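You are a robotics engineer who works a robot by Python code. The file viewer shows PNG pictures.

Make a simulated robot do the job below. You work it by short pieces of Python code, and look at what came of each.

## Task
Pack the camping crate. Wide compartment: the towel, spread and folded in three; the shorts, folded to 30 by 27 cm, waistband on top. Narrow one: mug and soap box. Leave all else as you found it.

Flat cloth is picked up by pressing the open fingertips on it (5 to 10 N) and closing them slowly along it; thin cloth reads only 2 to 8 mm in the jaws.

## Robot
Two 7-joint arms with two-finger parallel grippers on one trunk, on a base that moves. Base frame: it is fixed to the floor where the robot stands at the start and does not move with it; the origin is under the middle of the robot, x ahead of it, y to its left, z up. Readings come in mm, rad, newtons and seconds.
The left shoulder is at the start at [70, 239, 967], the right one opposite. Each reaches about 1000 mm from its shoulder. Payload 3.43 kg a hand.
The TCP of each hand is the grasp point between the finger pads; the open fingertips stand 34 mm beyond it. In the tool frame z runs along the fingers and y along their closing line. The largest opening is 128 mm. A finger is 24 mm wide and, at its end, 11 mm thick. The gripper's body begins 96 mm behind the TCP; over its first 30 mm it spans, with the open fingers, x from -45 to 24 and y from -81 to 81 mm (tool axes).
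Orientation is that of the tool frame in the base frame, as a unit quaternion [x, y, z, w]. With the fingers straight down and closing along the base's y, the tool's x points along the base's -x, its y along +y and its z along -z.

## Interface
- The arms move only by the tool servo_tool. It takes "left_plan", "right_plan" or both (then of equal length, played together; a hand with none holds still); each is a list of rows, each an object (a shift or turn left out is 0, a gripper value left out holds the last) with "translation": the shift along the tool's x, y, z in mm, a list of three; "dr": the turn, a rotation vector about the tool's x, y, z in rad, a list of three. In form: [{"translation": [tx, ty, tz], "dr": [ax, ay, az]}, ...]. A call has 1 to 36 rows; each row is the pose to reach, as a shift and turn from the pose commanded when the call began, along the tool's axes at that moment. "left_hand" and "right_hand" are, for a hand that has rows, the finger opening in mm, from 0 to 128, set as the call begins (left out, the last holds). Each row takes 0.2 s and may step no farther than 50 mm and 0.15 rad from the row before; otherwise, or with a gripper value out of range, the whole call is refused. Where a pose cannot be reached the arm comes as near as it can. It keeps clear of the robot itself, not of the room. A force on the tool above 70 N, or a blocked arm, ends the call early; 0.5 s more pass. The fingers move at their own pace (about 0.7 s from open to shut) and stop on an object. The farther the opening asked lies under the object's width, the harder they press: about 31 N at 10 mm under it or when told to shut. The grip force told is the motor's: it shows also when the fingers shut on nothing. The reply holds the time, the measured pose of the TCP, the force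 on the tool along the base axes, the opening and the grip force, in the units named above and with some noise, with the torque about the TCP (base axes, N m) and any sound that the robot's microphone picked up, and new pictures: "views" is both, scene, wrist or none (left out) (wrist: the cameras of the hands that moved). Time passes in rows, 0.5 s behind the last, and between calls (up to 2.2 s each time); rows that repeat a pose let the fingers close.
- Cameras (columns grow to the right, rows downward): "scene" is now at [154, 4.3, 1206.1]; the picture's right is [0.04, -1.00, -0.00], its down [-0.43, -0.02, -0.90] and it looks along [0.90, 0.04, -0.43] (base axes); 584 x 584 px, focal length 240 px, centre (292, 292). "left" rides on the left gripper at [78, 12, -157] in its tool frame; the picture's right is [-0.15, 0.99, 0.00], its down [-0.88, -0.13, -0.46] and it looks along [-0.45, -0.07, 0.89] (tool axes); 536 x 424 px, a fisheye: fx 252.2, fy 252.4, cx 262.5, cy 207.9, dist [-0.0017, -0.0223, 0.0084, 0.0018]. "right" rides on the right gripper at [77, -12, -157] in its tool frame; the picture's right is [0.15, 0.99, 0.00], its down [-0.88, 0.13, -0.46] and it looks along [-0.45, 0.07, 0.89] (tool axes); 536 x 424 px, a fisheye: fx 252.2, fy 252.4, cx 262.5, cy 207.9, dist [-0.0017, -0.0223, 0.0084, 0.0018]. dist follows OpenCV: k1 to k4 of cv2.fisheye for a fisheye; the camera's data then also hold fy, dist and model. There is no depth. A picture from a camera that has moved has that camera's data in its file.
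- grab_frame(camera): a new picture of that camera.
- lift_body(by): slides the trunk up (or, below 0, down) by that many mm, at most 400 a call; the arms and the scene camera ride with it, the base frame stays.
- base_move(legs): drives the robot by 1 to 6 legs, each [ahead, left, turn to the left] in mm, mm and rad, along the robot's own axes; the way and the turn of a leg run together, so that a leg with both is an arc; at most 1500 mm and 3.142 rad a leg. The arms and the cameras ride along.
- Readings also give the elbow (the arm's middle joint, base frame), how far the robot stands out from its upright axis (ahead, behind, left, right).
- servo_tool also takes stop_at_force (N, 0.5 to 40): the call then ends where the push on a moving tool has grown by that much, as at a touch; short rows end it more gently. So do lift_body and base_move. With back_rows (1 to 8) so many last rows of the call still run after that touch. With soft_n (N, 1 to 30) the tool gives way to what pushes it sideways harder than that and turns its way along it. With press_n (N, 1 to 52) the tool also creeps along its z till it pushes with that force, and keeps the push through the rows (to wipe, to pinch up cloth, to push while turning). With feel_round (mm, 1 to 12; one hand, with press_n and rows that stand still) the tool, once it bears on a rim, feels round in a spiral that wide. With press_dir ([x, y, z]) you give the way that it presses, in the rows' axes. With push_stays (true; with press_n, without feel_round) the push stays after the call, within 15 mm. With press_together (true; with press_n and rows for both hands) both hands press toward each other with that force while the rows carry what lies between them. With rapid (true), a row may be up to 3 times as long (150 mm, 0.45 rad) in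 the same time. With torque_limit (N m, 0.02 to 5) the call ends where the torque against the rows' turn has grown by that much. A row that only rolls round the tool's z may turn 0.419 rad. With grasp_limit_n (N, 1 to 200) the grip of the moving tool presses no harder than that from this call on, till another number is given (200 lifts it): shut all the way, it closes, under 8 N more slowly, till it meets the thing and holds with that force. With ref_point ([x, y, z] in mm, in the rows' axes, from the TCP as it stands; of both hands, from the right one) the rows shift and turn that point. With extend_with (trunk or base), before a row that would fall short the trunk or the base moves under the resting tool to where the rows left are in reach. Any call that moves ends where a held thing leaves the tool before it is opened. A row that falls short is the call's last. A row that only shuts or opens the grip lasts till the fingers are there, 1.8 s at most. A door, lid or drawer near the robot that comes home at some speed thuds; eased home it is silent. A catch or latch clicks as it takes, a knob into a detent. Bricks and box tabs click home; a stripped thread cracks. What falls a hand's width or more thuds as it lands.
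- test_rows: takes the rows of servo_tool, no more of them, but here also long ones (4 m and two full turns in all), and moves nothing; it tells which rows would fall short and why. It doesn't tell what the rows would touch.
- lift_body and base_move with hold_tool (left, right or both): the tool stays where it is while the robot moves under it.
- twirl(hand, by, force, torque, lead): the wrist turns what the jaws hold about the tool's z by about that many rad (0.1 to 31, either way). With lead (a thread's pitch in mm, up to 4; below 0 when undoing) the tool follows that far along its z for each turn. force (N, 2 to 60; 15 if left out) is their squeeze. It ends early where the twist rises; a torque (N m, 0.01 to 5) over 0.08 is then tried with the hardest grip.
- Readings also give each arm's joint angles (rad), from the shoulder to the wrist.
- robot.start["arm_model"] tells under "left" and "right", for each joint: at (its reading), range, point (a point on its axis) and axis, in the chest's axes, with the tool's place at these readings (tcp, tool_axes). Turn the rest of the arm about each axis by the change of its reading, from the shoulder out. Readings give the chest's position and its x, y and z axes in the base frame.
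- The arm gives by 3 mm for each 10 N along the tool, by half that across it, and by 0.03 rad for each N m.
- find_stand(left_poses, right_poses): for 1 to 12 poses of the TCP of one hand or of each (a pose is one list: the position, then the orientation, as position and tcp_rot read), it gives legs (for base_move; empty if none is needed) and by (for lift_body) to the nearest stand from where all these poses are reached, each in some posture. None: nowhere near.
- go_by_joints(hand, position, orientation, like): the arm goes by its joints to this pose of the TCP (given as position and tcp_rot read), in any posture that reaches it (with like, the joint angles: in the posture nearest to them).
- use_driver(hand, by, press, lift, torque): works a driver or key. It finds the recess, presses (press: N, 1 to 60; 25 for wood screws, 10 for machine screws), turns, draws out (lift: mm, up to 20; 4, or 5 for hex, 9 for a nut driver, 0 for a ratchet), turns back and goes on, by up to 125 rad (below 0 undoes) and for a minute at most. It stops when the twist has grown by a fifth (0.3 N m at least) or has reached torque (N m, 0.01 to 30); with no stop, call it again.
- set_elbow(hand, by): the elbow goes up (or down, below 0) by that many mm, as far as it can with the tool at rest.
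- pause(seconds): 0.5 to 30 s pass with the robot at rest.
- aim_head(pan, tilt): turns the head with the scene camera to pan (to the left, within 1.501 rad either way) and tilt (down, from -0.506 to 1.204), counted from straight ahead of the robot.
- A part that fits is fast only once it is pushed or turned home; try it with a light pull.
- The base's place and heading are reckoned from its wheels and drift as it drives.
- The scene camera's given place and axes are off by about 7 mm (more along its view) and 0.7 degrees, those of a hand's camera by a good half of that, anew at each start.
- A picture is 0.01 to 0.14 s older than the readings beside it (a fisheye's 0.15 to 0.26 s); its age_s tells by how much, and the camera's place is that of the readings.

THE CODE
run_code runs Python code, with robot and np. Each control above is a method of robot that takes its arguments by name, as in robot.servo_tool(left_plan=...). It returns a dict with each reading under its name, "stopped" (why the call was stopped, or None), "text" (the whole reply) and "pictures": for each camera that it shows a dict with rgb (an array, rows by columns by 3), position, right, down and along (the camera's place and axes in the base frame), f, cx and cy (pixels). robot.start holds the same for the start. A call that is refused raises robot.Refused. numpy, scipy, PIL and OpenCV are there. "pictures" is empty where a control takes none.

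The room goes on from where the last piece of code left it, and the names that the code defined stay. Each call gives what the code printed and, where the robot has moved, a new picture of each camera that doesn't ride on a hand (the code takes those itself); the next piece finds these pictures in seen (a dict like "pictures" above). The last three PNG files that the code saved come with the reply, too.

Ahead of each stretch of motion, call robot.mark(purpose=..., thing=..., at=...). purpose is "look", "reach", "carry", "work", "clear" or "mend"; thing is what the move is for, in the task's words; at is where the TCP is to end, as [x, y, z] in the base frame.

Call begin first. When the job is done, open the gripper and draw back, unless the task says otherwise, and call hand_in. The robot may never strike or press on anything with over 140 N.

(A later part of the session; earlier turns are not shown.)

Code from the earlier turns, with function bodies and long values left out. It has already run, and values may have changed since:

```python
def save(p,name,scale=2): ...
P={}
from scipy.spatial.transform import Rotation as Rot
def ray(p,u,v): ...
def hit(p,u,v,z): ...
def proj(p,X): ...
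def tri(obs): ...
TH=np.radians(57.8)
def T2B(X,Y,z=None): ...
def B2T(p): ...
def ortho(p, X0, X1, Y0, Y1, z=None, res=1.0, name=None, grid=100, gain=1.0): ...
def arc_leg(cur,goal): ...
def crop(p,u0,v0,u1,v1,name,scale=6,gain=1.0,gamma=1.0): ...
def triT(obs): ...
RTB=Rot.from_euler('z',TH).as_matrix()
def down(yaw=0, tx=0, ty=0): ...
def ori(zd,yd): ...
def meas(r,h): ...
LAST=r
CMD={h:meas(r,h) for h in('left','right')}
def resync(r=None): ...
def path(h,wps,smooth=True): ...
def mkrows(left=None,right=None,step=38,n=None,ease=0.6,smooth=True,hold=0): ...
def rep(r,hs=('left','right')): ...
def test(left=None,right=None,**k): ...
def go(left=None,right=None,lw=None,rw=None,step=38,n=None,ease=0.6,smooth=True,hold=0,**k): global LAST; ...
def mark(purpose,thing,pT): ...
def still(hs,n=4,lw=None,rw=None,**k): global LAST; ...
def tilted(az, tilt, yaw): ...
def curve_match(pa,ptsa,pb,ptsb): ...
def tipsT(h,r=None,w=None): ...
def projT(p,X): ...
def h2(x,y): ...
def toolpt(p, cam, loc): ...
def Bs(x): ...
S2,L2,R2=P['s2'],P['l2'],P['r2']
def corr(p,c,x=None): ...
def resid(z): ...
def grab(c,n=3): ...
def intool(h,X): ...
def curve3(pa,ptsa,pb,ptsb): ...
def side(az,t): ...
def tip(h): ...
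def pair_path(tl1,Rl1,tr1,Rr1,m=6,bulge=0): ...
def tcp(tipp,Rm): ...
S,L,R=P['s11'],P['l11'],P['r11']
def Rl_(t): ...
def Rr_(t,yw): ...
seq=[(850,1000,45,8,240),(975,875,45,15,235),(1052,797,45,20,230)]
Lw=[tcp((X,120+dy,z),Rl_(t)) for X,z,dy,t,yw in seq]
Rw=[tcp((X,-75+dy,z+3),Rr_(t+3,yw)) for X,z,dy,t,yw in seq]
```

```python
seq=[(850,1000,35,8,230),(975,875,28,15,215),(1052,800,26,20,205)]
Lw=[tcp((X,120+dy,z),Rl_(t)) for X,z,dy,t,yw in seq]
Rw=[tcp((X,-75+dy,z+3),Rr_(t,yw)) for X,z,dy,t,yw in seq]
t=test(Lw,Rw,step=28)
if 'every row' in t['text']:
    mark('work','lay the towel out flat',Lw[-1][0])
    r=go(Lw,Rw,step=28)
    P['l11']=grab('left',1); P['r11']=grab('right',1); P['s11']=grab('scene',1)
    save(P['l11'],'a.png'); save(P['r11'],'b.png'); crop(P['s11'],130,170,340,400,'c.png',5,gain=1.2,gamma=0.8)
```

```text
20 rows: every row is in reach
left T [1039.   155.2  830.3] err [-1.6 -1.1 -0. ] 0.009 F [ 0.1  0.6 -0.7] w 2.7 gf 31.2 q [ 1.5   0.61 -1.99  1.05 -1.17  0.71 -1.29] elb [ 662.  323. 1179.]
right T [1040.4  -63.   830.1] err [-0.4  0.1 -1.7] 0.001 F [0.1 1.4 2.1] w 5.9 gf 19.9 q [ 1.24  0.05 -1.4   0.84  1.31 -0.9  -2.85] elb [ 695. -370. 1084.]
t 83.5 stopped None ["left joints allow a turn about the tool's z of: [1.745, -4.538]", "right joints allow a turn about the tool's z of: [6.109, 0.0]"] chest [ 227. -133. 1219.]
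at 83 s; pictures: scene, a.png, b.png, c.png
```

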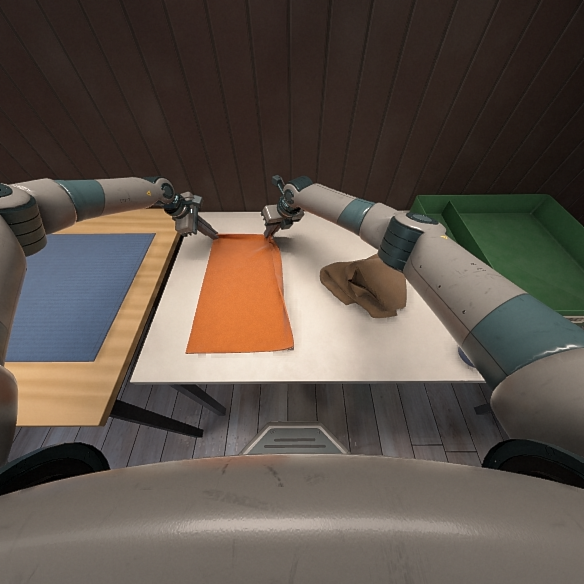

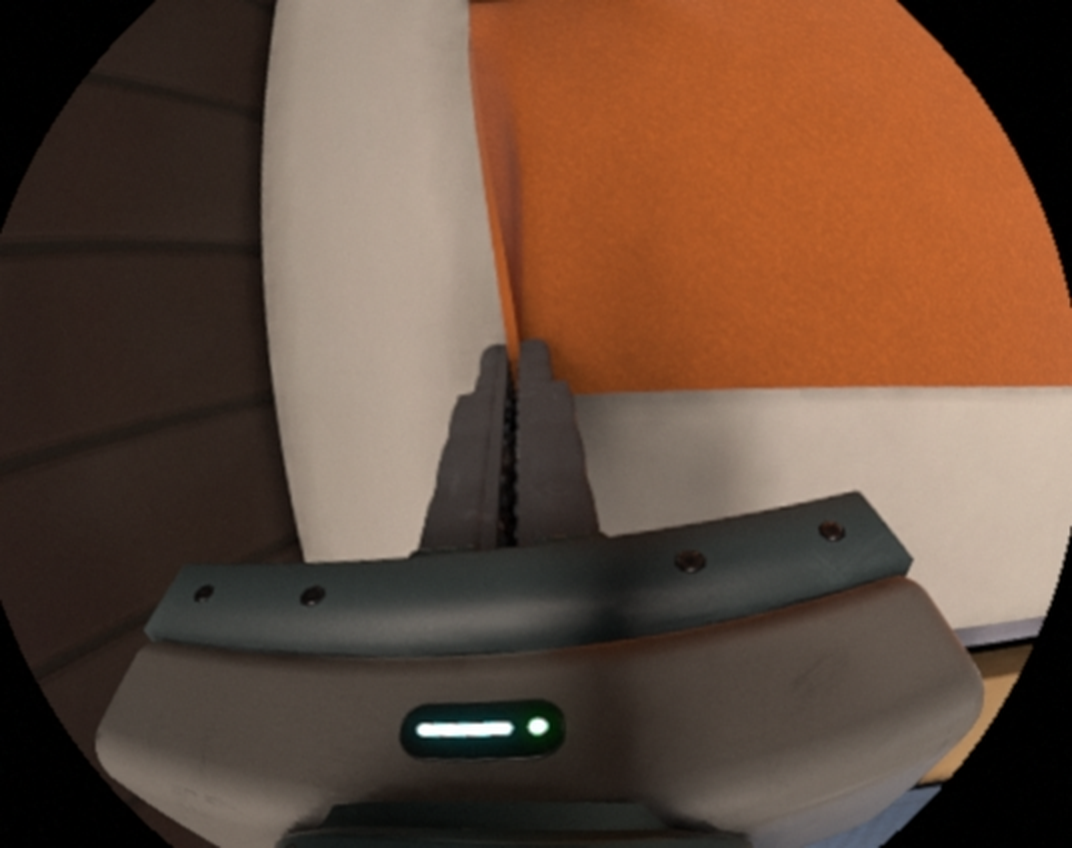

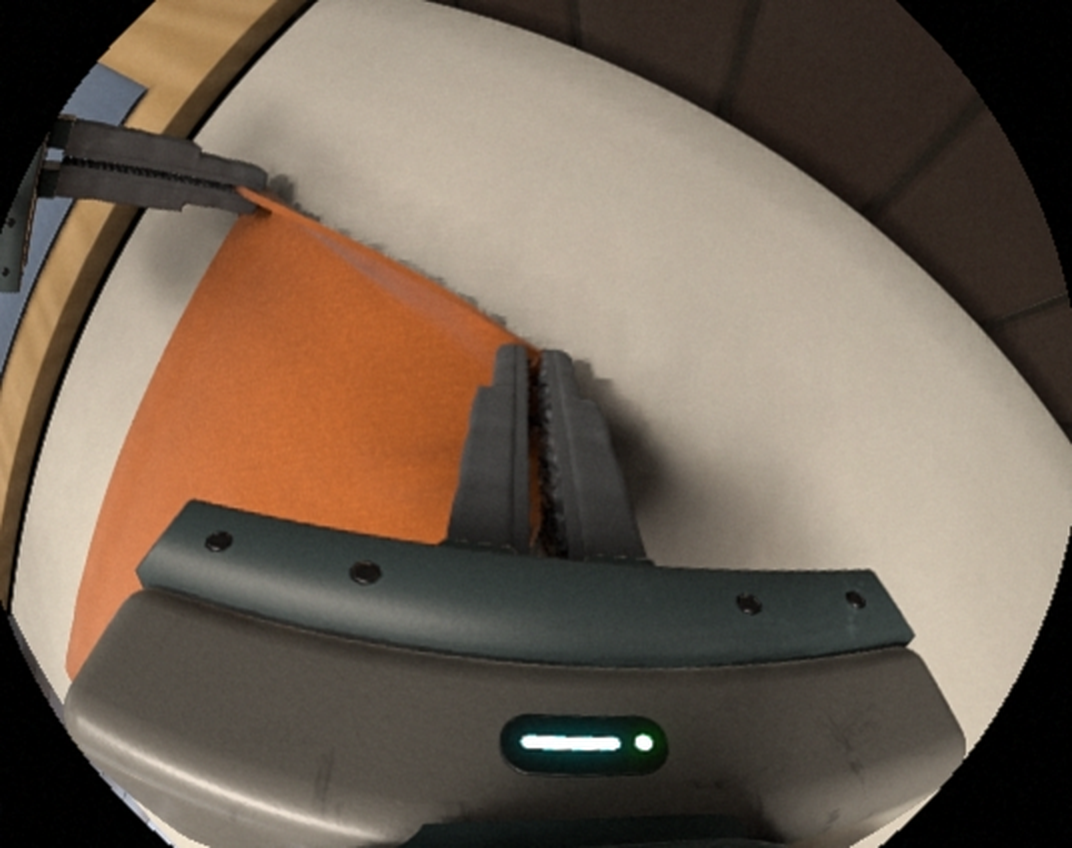

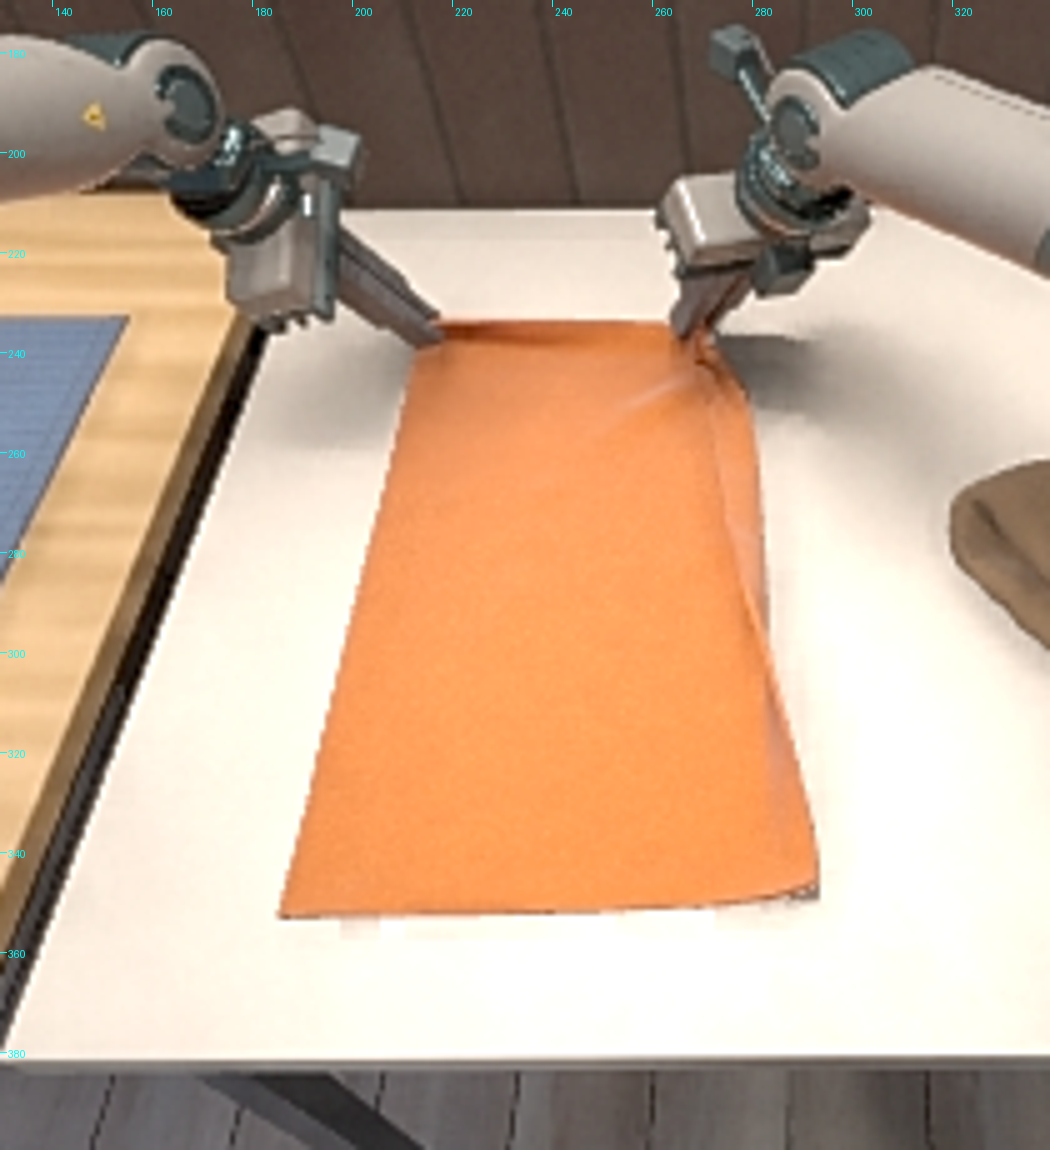

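```python
Rw=[tcp((1052,-58,803),down(200,20,20)),tcp((1050,-125,799),down(190,20,8)),tcp((1035,-165,860),down(170,18,5))]
test(right=Rw,step=22)
mark('clear','towel corner',Rw[-1][0])
r=go(right=Rw,rw=45,step=22)
P['l12']=grab('left',1); P['r12']=grab('right',1); P['s12']=grab('scene',1)
save(P['l12'],'a.png'); save(P['r12'],'b.png'); crop(P['s12'],130,170,340,400,'c.png',5,gain=1.0,gamma=0.9)
```

```text
12 rows: every row is in reach
right T [1024.1 -167.9  890.3] err [-0.4  0.  -1.9] 0.003 F [ 0.7  0.1 -0.4] w 44.9 gf 0.0 q [ 1.38  0.19 -1.5   1.08  1.19 -1.25 -2.05] elb [ 707. -428. 1142.]
t 86.5 stopped None ["right joints allow a turn about the tool's z of: [5.76, -0.873]"] chest [ 227. -133. 1219.]
at 86 s; pictures: scene, a.png, b.png, c.png
```

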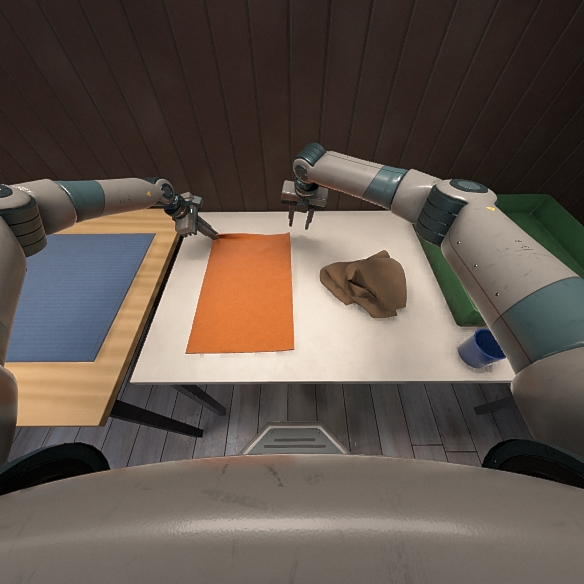

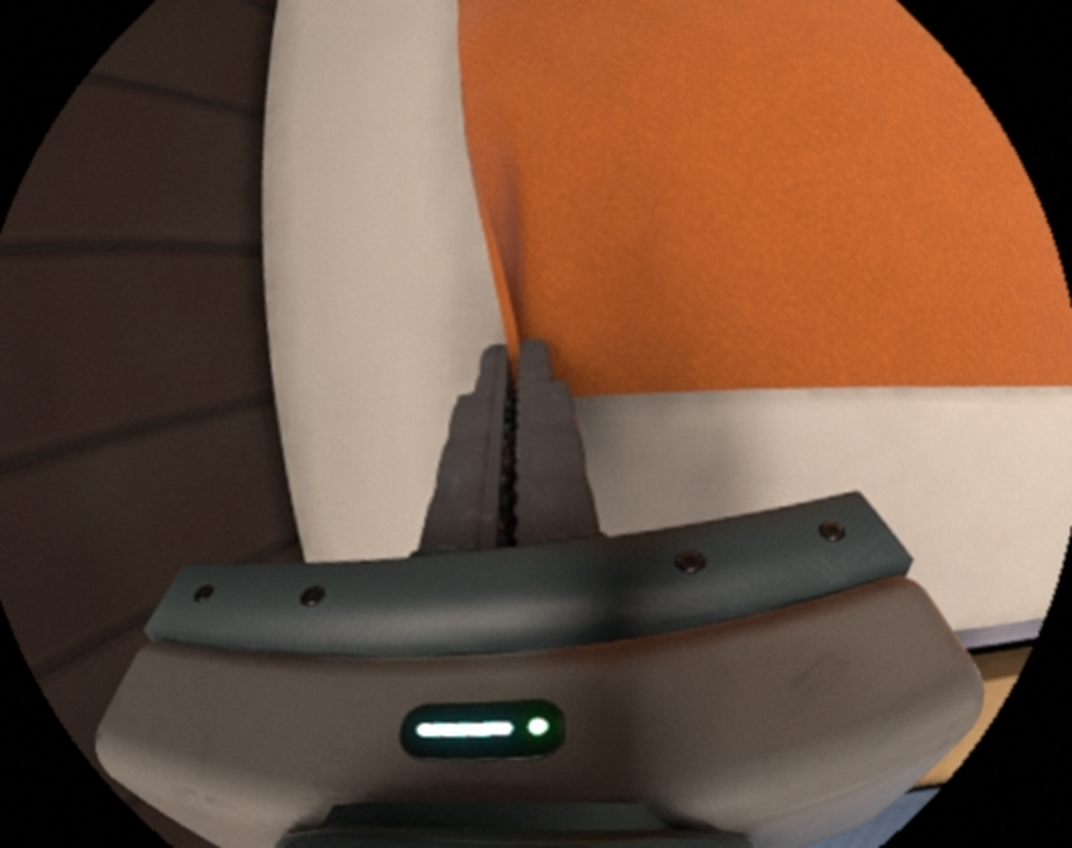

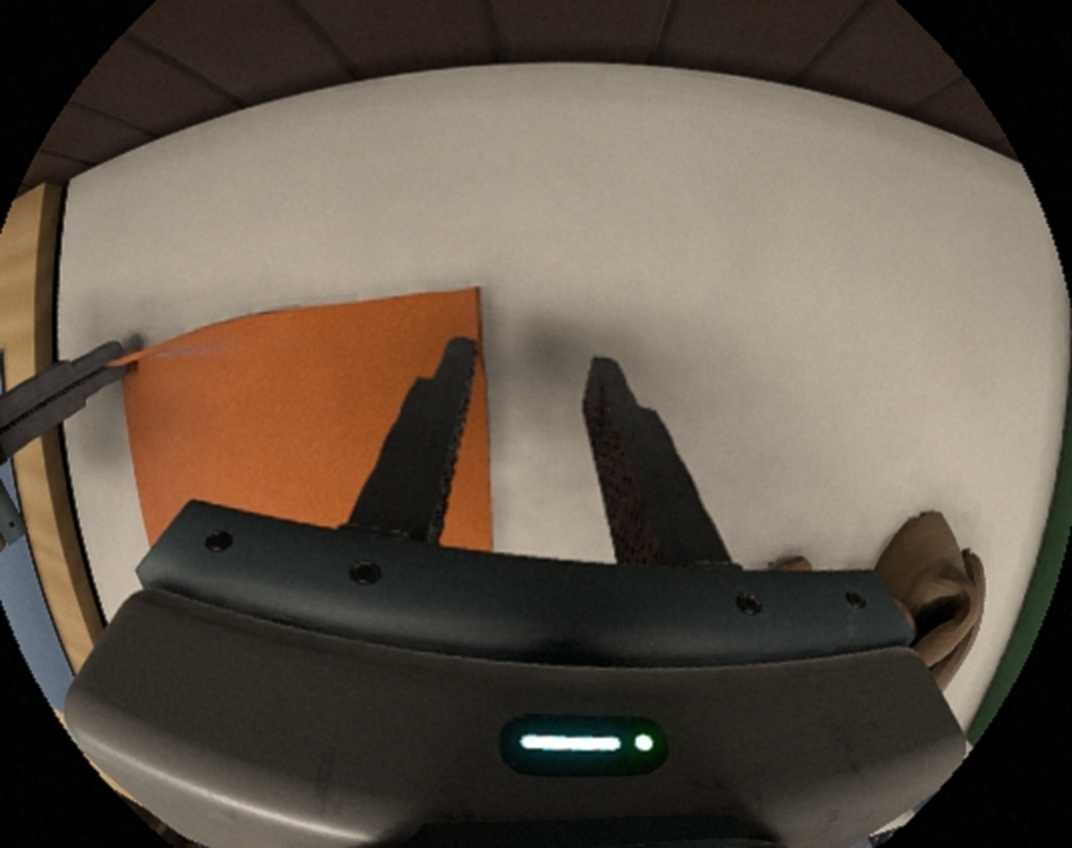

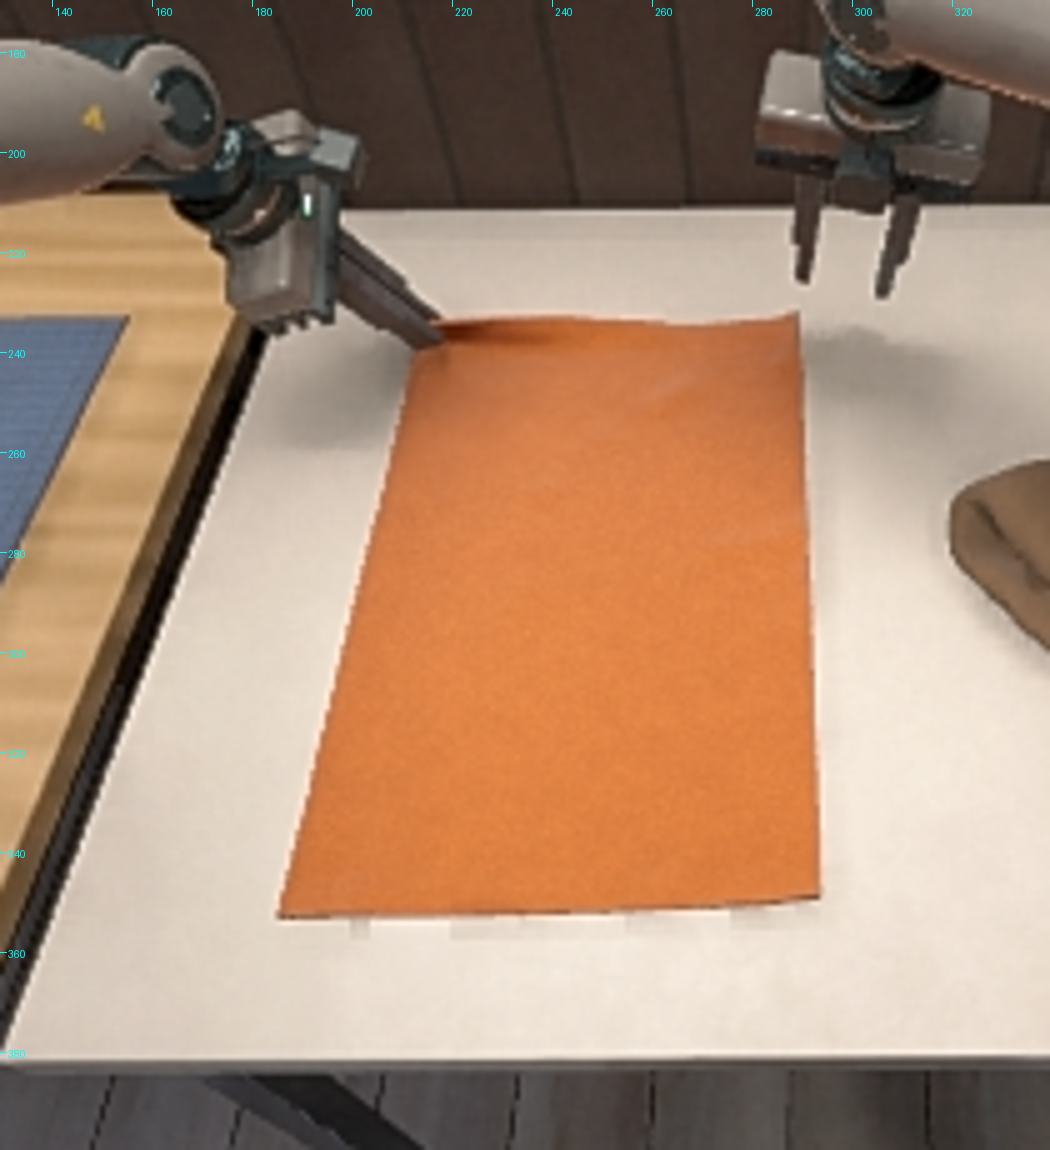

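```python
P['s12']=grab('scene',4); P['r12']=grab('right',2)
S,R=P['s12'],P['r12']
ortho(S,500,1250,-700,320,z=783,res=0.9,name='a.png',grid=50);
print('far right',triT([(S,289.3,232),(R,*h2(479,287))]))
for uv in[(185.2,352.7),(293.5,349)]: print(B2T(hit(S,*uv,783)).round(1))
S2c,R2c,L2c,S0c=corr(S2,'scene'),corr(R2,'right'),corr(L2,'left'),corr(P['scene'],'scene')
crop(S2c,395,180,584,380,'b.png',6,gain=1.6,gamma=0.8)
crop(R2c,0,0,200,280,'c.png',4,gain=1.8,gamma=0.8)
```

```text
far right (array([1077.7, -132.8,  787. ]), [0.9, 0.9])
[601.  159.1 783. ]
[ 604.2 -138.6  783. ]
at 86 s; pictures: a.png, b.png, c.png
```

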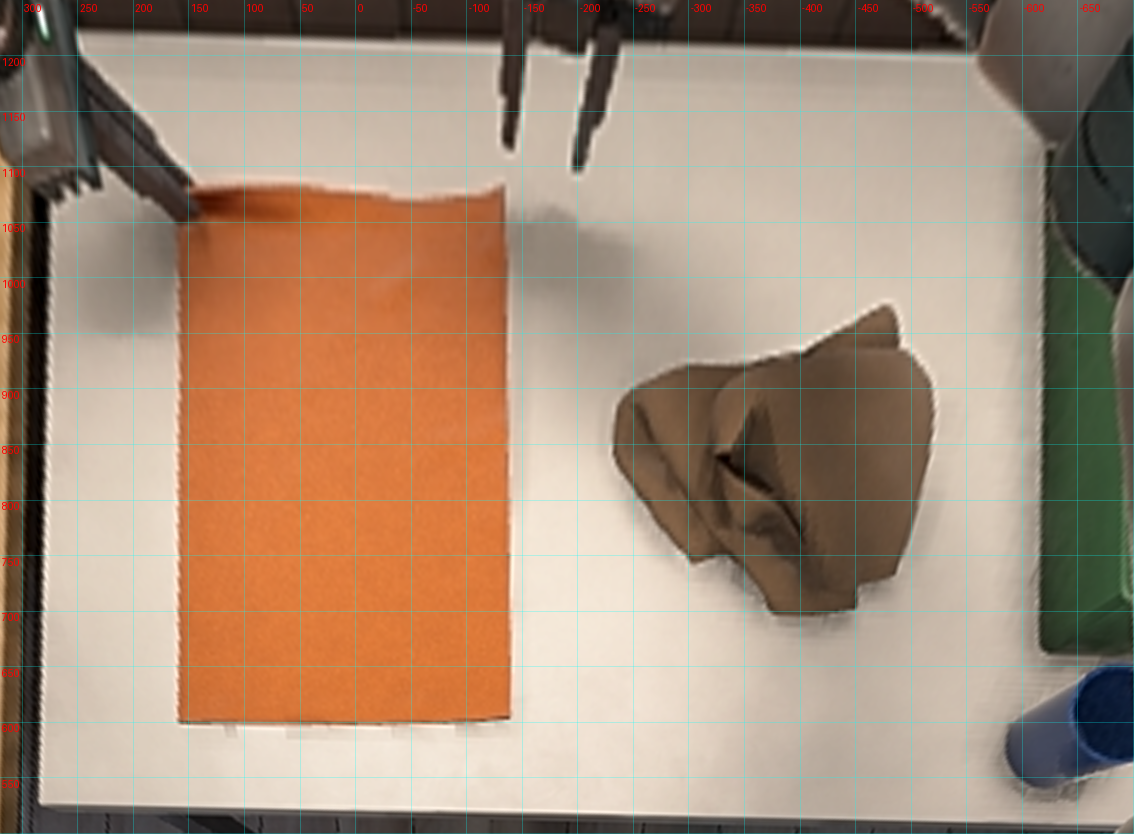

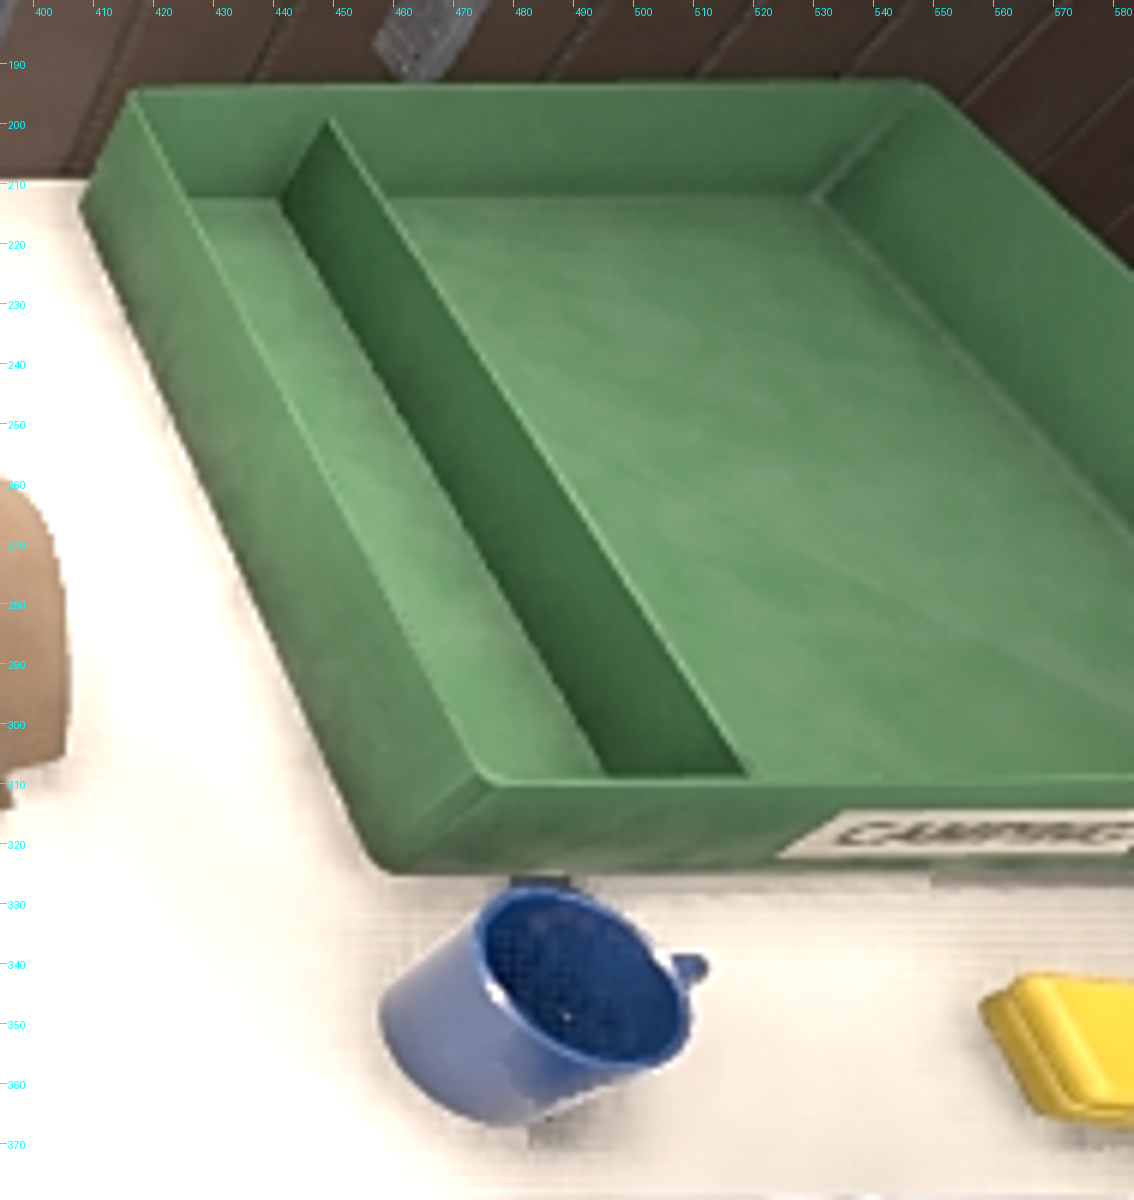

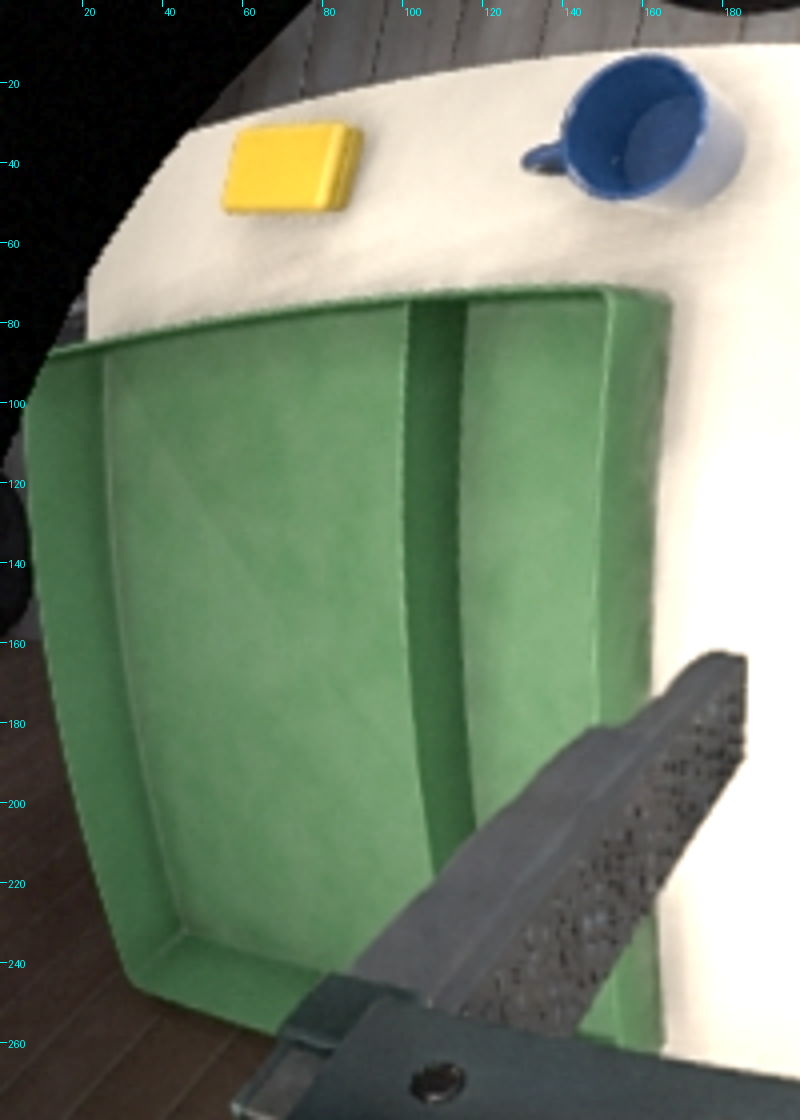

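```python
print('rim near-left',triT([(S2c,476,309.5),(R2c,151,72)]))
print('rim far-right',triT([(S2c,548,193.5),(R2c,32.5,245.5)]))
print('floor far-right',triT([(S2c,531,212.5),(R2c,46,232.5)]))
print('foot near-left',triT([(S2c,457,324),(R2c,167,75)]))
for z in(783,):
    print('floor R2',[B2T(hit(R2c,u,v,z)).round(0) for u,v in[(26,89),(46,232.5),(116,76),(118,205),(166,76),(165,260)]])
    print('floor S2',[B2T(hit(S2c,u,v,z)).round(0) for u,v in[(531,212.5),(441,212.5),(496,308),(407.5,213.5),(457,324),(584,324),(584,271)]])
for z in(850,860,870,880):
    print(z,'divider',[B2T(hit(S2c,u,v,z)).round(0)[:2] for u,v in[(449.5,199),(519,308.5)]],[B2T(hit(R2c,u,v,z)).round(0)[:2] for u,v in[(101.5,75),(107.5,215)]],'rim',[B2T(hit(S2c,u,v,z)).round(0)[:2] for u,v in[(416.5,195),(476,309.5),(548,193.5)]],[B2T(hit(R2c,u,v,z)).round(0)[:2] for u,v in[(151,72),(12,87),(32.5,245.5)]])
# base outline from the left camera
Lx=P['l10']
for z in(150,200,250):
    print(z,[B2T(hit(Lx,*h2(u,v),z)).round(0)[:2] for u,v in[(637,180),(722,180),(600,222),(615,350),(660,379),(750,372),(790,305)]])
ortho(P['l10'],-200,700,-1200,400,z=0,res=1.6,name='a.png',gain=1.6);
```

```text
rim near-left (array([ 666.1, -618. ,  865.9]), [1.5, 1.5])
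rim far-right (array([ 1176. , -1135.5,   859.9]), [1.8, 1.8])
floor far-right (array([ 1173. , -1134.4,   775.3]), [3.0, 3.0])
foot near-left (array([ 668.8, -617. ,  779.3]), [1.7, 1.7])
floor R2 [array([  666., -1116.,   783.]), array([ 1166., -1120.,   783.]), array([ 668., -750.,  783.]), array([1008., -756.,  783.]), array([ 672., -616.,  783.]), array([1172., -623.,  783.])]
floor S2 [array([ 1164., -1127.,   783.]), array([1177., -762.,  783.]), array([ 717., -755.,  783.]), array([1175., -623.,  783.]), array([ 666., -616.,  783.]), array([ 657., -979.,  783.]), array([  852., -1120.,   783.])]
850 divider [array([1170., -759.]), array([ 675., -750.])] [array([ 666., -748.]), array([1003., -750.])] rim [array([1201., -641.]), array([ 675., -634.]), array([ 1192., -1157.])] [array([ 666., -624.]), array([  654., -1105.]), array([ 1186., -1148.])]
860 divider [array([1156., -748.]), array([ 669., -739.])] [array([ 666., -741.]), array([ 997., -743.])] rim [array([1186., -632.]), array([ 669., -625.]), array([ 1177., -1139.])] [array([ 667., -619.]), array([  655., -1091.]), array([ 1175., -1132.])]
870 divider [array([1141., -737.]), array([ 663., -728.])] [array([ 667., -733.]), array([ 990., -736.])] rim [array([1171., -623.]), array([ 663., -616.]), array([ 1162., -1120.])] [array([ 667., -615.]), array([  655., -1076.]), array([ 1165., -1117.])]
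880 divider [array([1127., -726.]), array([ 658., -717.])] [array([ 667., -726.]), array([ 984., -729.])] rim [array([1156., -614.]), array([ 658., -607.]), array([ 1147., -1102.])] [array([ 668., -610.]), array([  656., -1062.]), array([ 1155., -1102.])]
150 [array([ 297., -439.]), array([  37., -424.]), array([ 426., -321.]), array([443.,  39.]), array([332., 133.]), array([ 66., 146.]), array([-98., -31.])]
200 [array([ 309., -418.]), array([  59., -403.]), array([ 433., -304.]), array([450.,  43.]), array([343., 132.]), array([ 87., 145.]), array([-71., -25.])]
250 [array([ 321., -397.]), array([  81., -383.]), array([ 441., -287.]), array([457.,  46.]), array([354., 132.]), array([108., 145.]), array([-44., -19.])]
at 86 s; pictures: a.png
```

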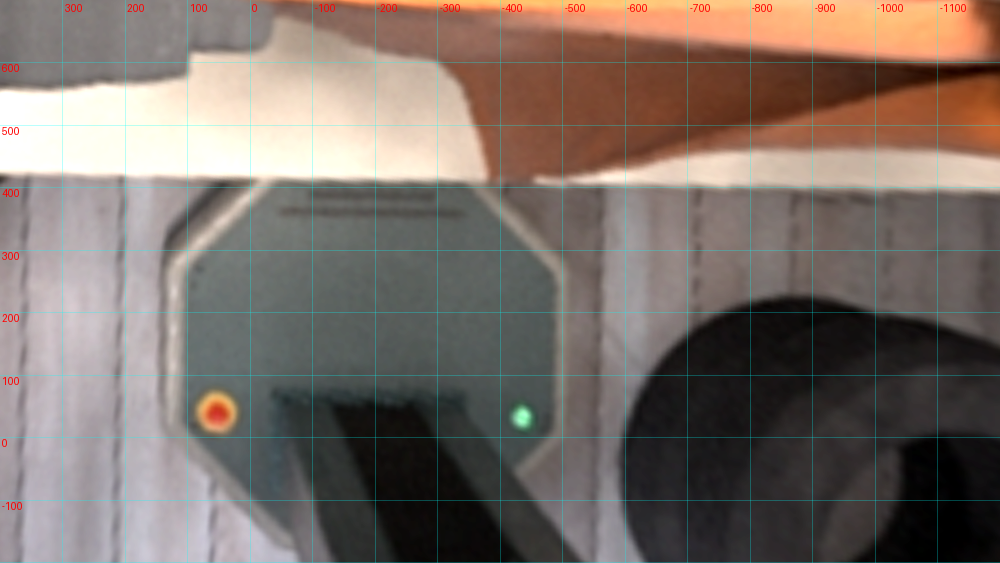

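```python
Lw=[tcp((1058,150,806),down(90,15,-14)),tcp((1010,145,865),down(90,5,0))]
Rw=[tcp((1020,-150,868),down(150,12,4)),tcp((1000,-118,868),down(100,12,0))]
test(Lw,Rw,step=28)
mark('clear','towel corner',Lw[-1][0])
r=go(Lw,Rw,lw=40,rw=40,step=28)
P['s13']=grab('scene',2); crop(P['s13'],130,170,340,400,'c.png',5,gain=1.0,gamma=0.9)
print(r['robot x, y, heading'])
```

```text
17 rows: every row is in reach
left T [1006.1  144.6  898.3] err [-0.9 -0.4 -0.6] 0.006 F [ 0.4 -0.1  0.2] w 39.7 gf 0.1 q [ 1.72  0.47 -2.19  1.08 -1.22  1.09 -1.06] elb [ 689.  268. 1258.]
right T [ 992.4 -117.6  899. ] err [-0.5  0.4 -2.3] 0.003 F [ 0.7 -0.3 -0.2] w 39.9 gf 0.0 q [ 1.36  0.05 -1.4   1.01  1.14 -1.47 -0.82] elb [ 710. -369. 1134.]
t 90.4 stopped None ["left joints allow a turn about the tool's z of: [1.92, -4.189]", "right joints allow a turn about the tool's z of: [4.363, -2.094]"] chest [ 227. -133. 1217.]
[228.6, 116.3, 0.997]
at 90 s; pictures: scene, c.png
```

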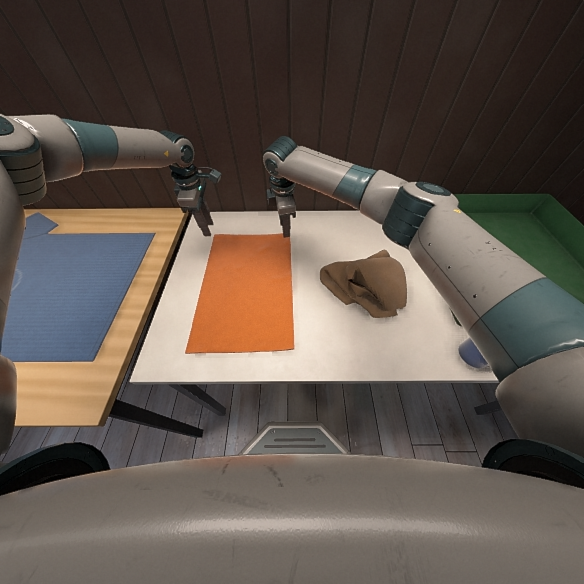

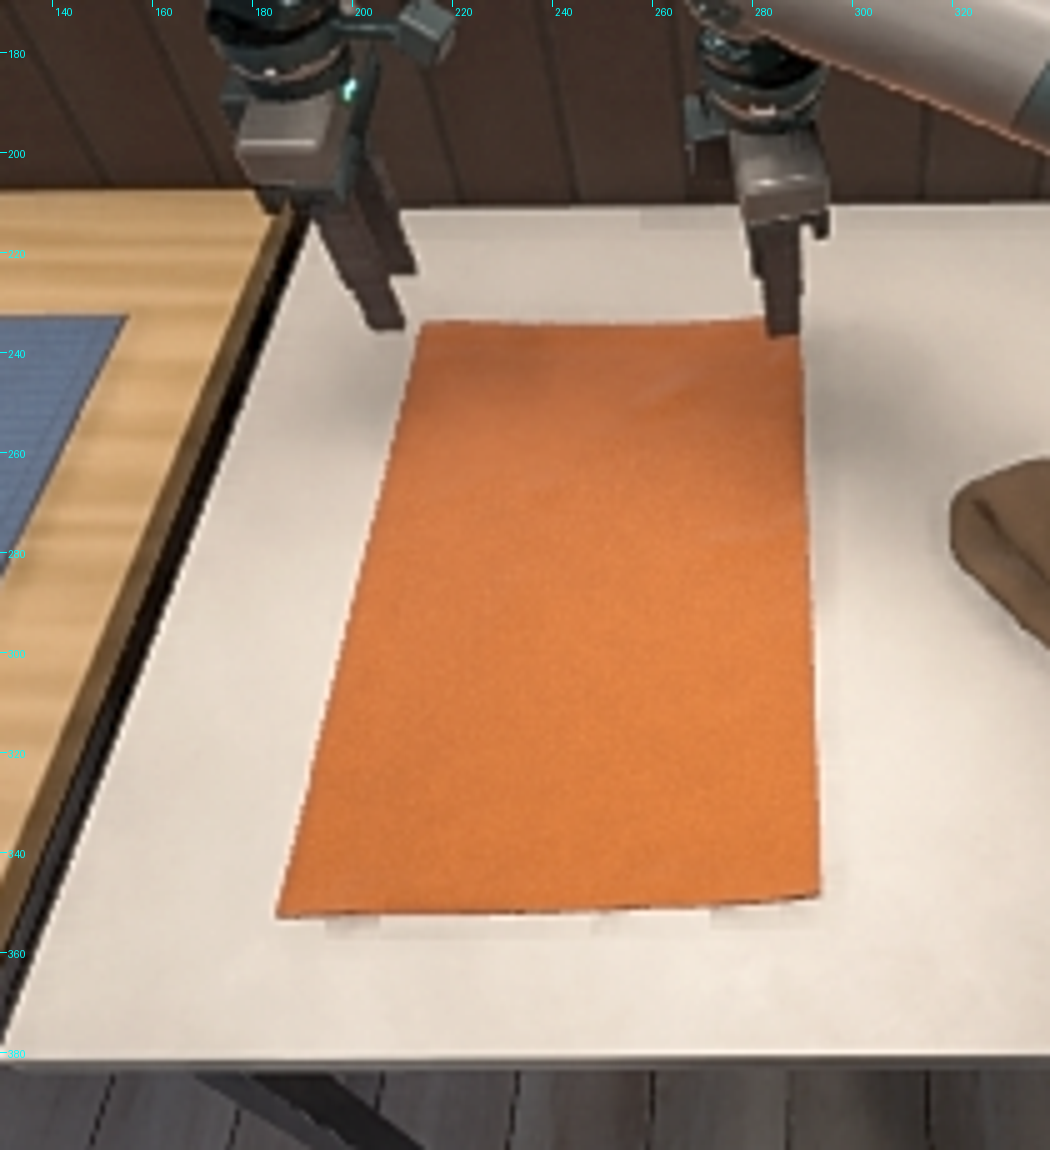

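```python
mark('reach','far towel corners',(1095,145,898))
def drive(legs,**k):
    global LAST
    old=LAST
    r=robot.base_move(legs=legs,**k); LAST=r
    a,b=old['robot x, y, heading'],r['robot x, y, heading']
    if 'hold_tool' not in k:
        Rd=Rot.from_euler('z',b[2]-a[2]).as_matrix()
        for h in CMD:
            p,Rm=CMD[h]; CMD[h]=(RTB.T@(Rd@(RTB@p-np.array([a[0],a[1],0]))+np.array([b[0],b[1],0])),Rd@Rm)
    rep(r); print('robot T',B2T([b[0],b[1],0]).round(0),np.degrees(b[2]-TH).round(1)); return r
r=drive([[90,0,0]])
P['l14']=grab('left',2); P['r14']=grab('right',2); P['s14']=grab('scene',2)
ortho(P['l14'],900,1200,-200,250,z=783,res=0.5,name='a.png',grid=25);
ortho(P['r14'],900,1200,-250,200,z=783,res=0.5,name='b.png',grid=25);
ortho(P['s14'],500,1250,-300,300,z=783,res=0.8,name='c.png',grid=50);
```

```text
left T [1097.7  143.3  899.2] err [-4.4 -3.   0.3] 0.011 F [0.1 0.1 0.2] w 39.7 gf 0.1 q [ 1.72  0.46 -2.19  1.07 -1.22  1.1  -1.06] elb [ 782.  265. 1258.]
right T [1084.1 -118.9  899.2] err [-4.4 -2.1 -2.1] 0.002 F [ 0.5  0.1 -0.3] w 39.9 gf 0.0 q [ 1.36  0.05 -1.4   1.01  1.14 -1.47 -0.82] elb [ 801. -370. 1134.]
t 92.4 stopped None [] chest [ 319. -134. 1217.]
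robot T [ 316. -132.    0.] -0.6
at 92 s; pictures: scene, a.png, b.png, c.png
```

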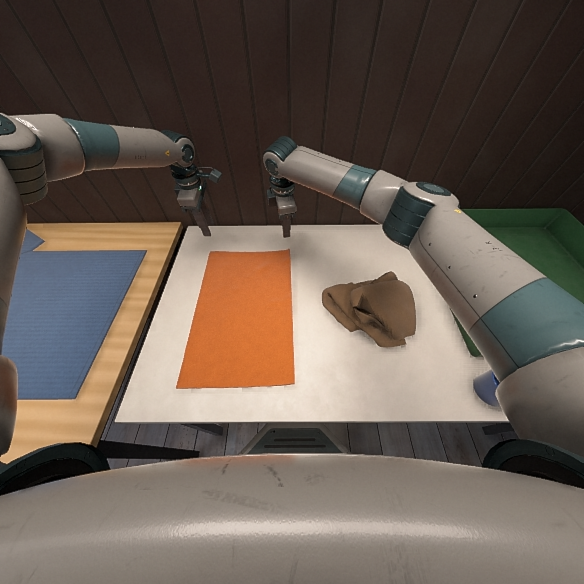

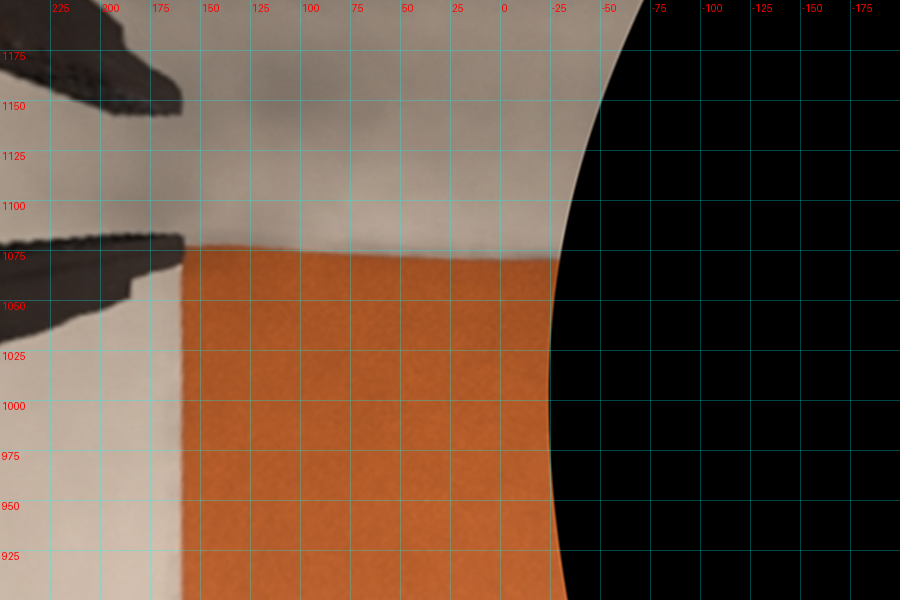

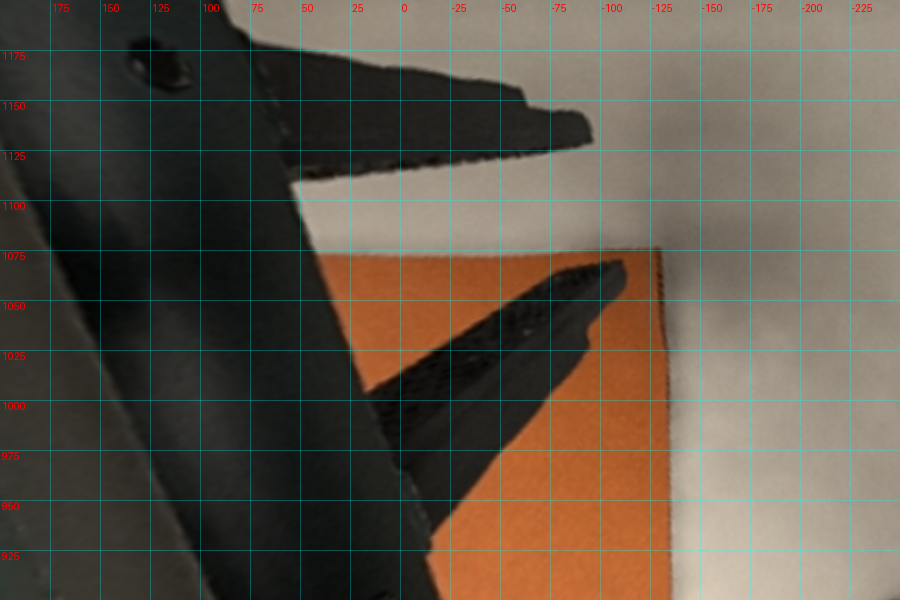

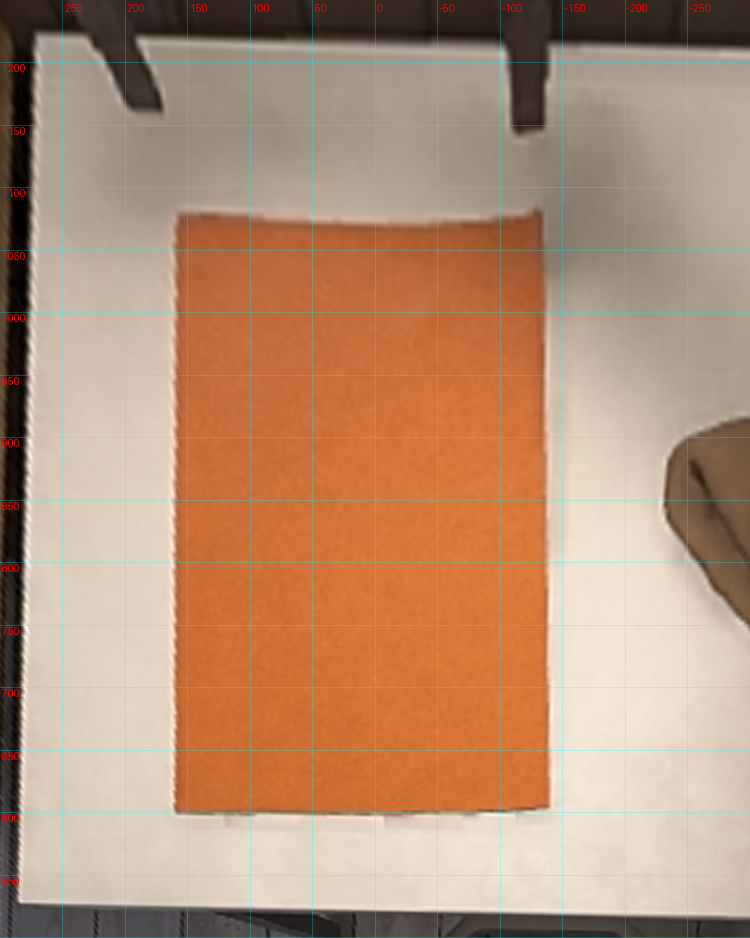

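```python
OFF={'left':np.array([-0.8,-0.4,0.]),'right':np.array([-0.5,0.3,-2.0])}
def resync(r=None):
    r=r or LAST
    for h in('left','right'):
        p,Rm=meas(r,h); CMD[h]=(p-OFF[h],Rm)
resync()
Lw=[((1049,139,835),down(90)),((1049,139,819),down(90))]
Rw=[((1048,-112,837),down(90)),((1048,-112,821),down(90))]
test(Lw,Rw,step=20)
mark('reach','far towel corners',(1049,139,817))
r=go(Lw,Rw,step=20)
r=still(['left','right'],n=3,press_n=7)
P['l15']=grab('left',1); P['r15']=grab('right',1)
save(P['l15'],'a.png'); save(P['r15'],'b.png')
```

```text
6 rows: every row is in reach
left T [1048.4  138.7  819.2] err [-0.6 -0.3  0.2] 0.007 F [-0.2  0.3  0.7] w 39.7 gf 0.1 q [ 1.6   0.5  -2.15  1.16 -1.3   1.07 -0.98] elb [ 777.  280. 1212.]
right T [1047.7 -111.7  819.2] err [-0.3  0.3 -1.8] 0.004 F [0.3 0.4 0.9] w 39.9 gf 0.1 q [ 1.26 -0.03 -1.37  0.81  1.2  -1.5  -0.76] elb [ 789. -334. 1093.]
t 94.0 stopped None ["left joints allow a turn about the tool's z of: [1.92, -4.014]", "right joints allow a turn about the tool's z of: [3.84, -2.094]"] chest [ 319. -134. 1218.]
left T [1048.2  138.7  817.5] err [-0.8 -0.3 -1.5] 0.005 F [-0.   1.4  6.7] w 39.7 gf 0.1 q [ 1.6   0.5  -2.15  1.16 -1.3   1.06 -0.98] elb [ 777.  280. 1211.]
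right T [1047.8 -111.6  817.8] err [-0.2  0.4 -3.2] 0.002 F [-0.4  0.   5.5] w 39.9 gf 0.0 q [ 1.26 -0.04 -1.37  0.79  1.2  -1.5  -0.77] elb [ 789. -332. 1093.]
t 94.9 stopped None ["left joints allow a turn about the tool's z of: [1.92, -4.014]", "right joints allow a turn about the tool's z of: [3.84, -2.094]"] chest [ 318. -134. 1218.]
at 95 s; pictures: scene, a.png, b.png
```

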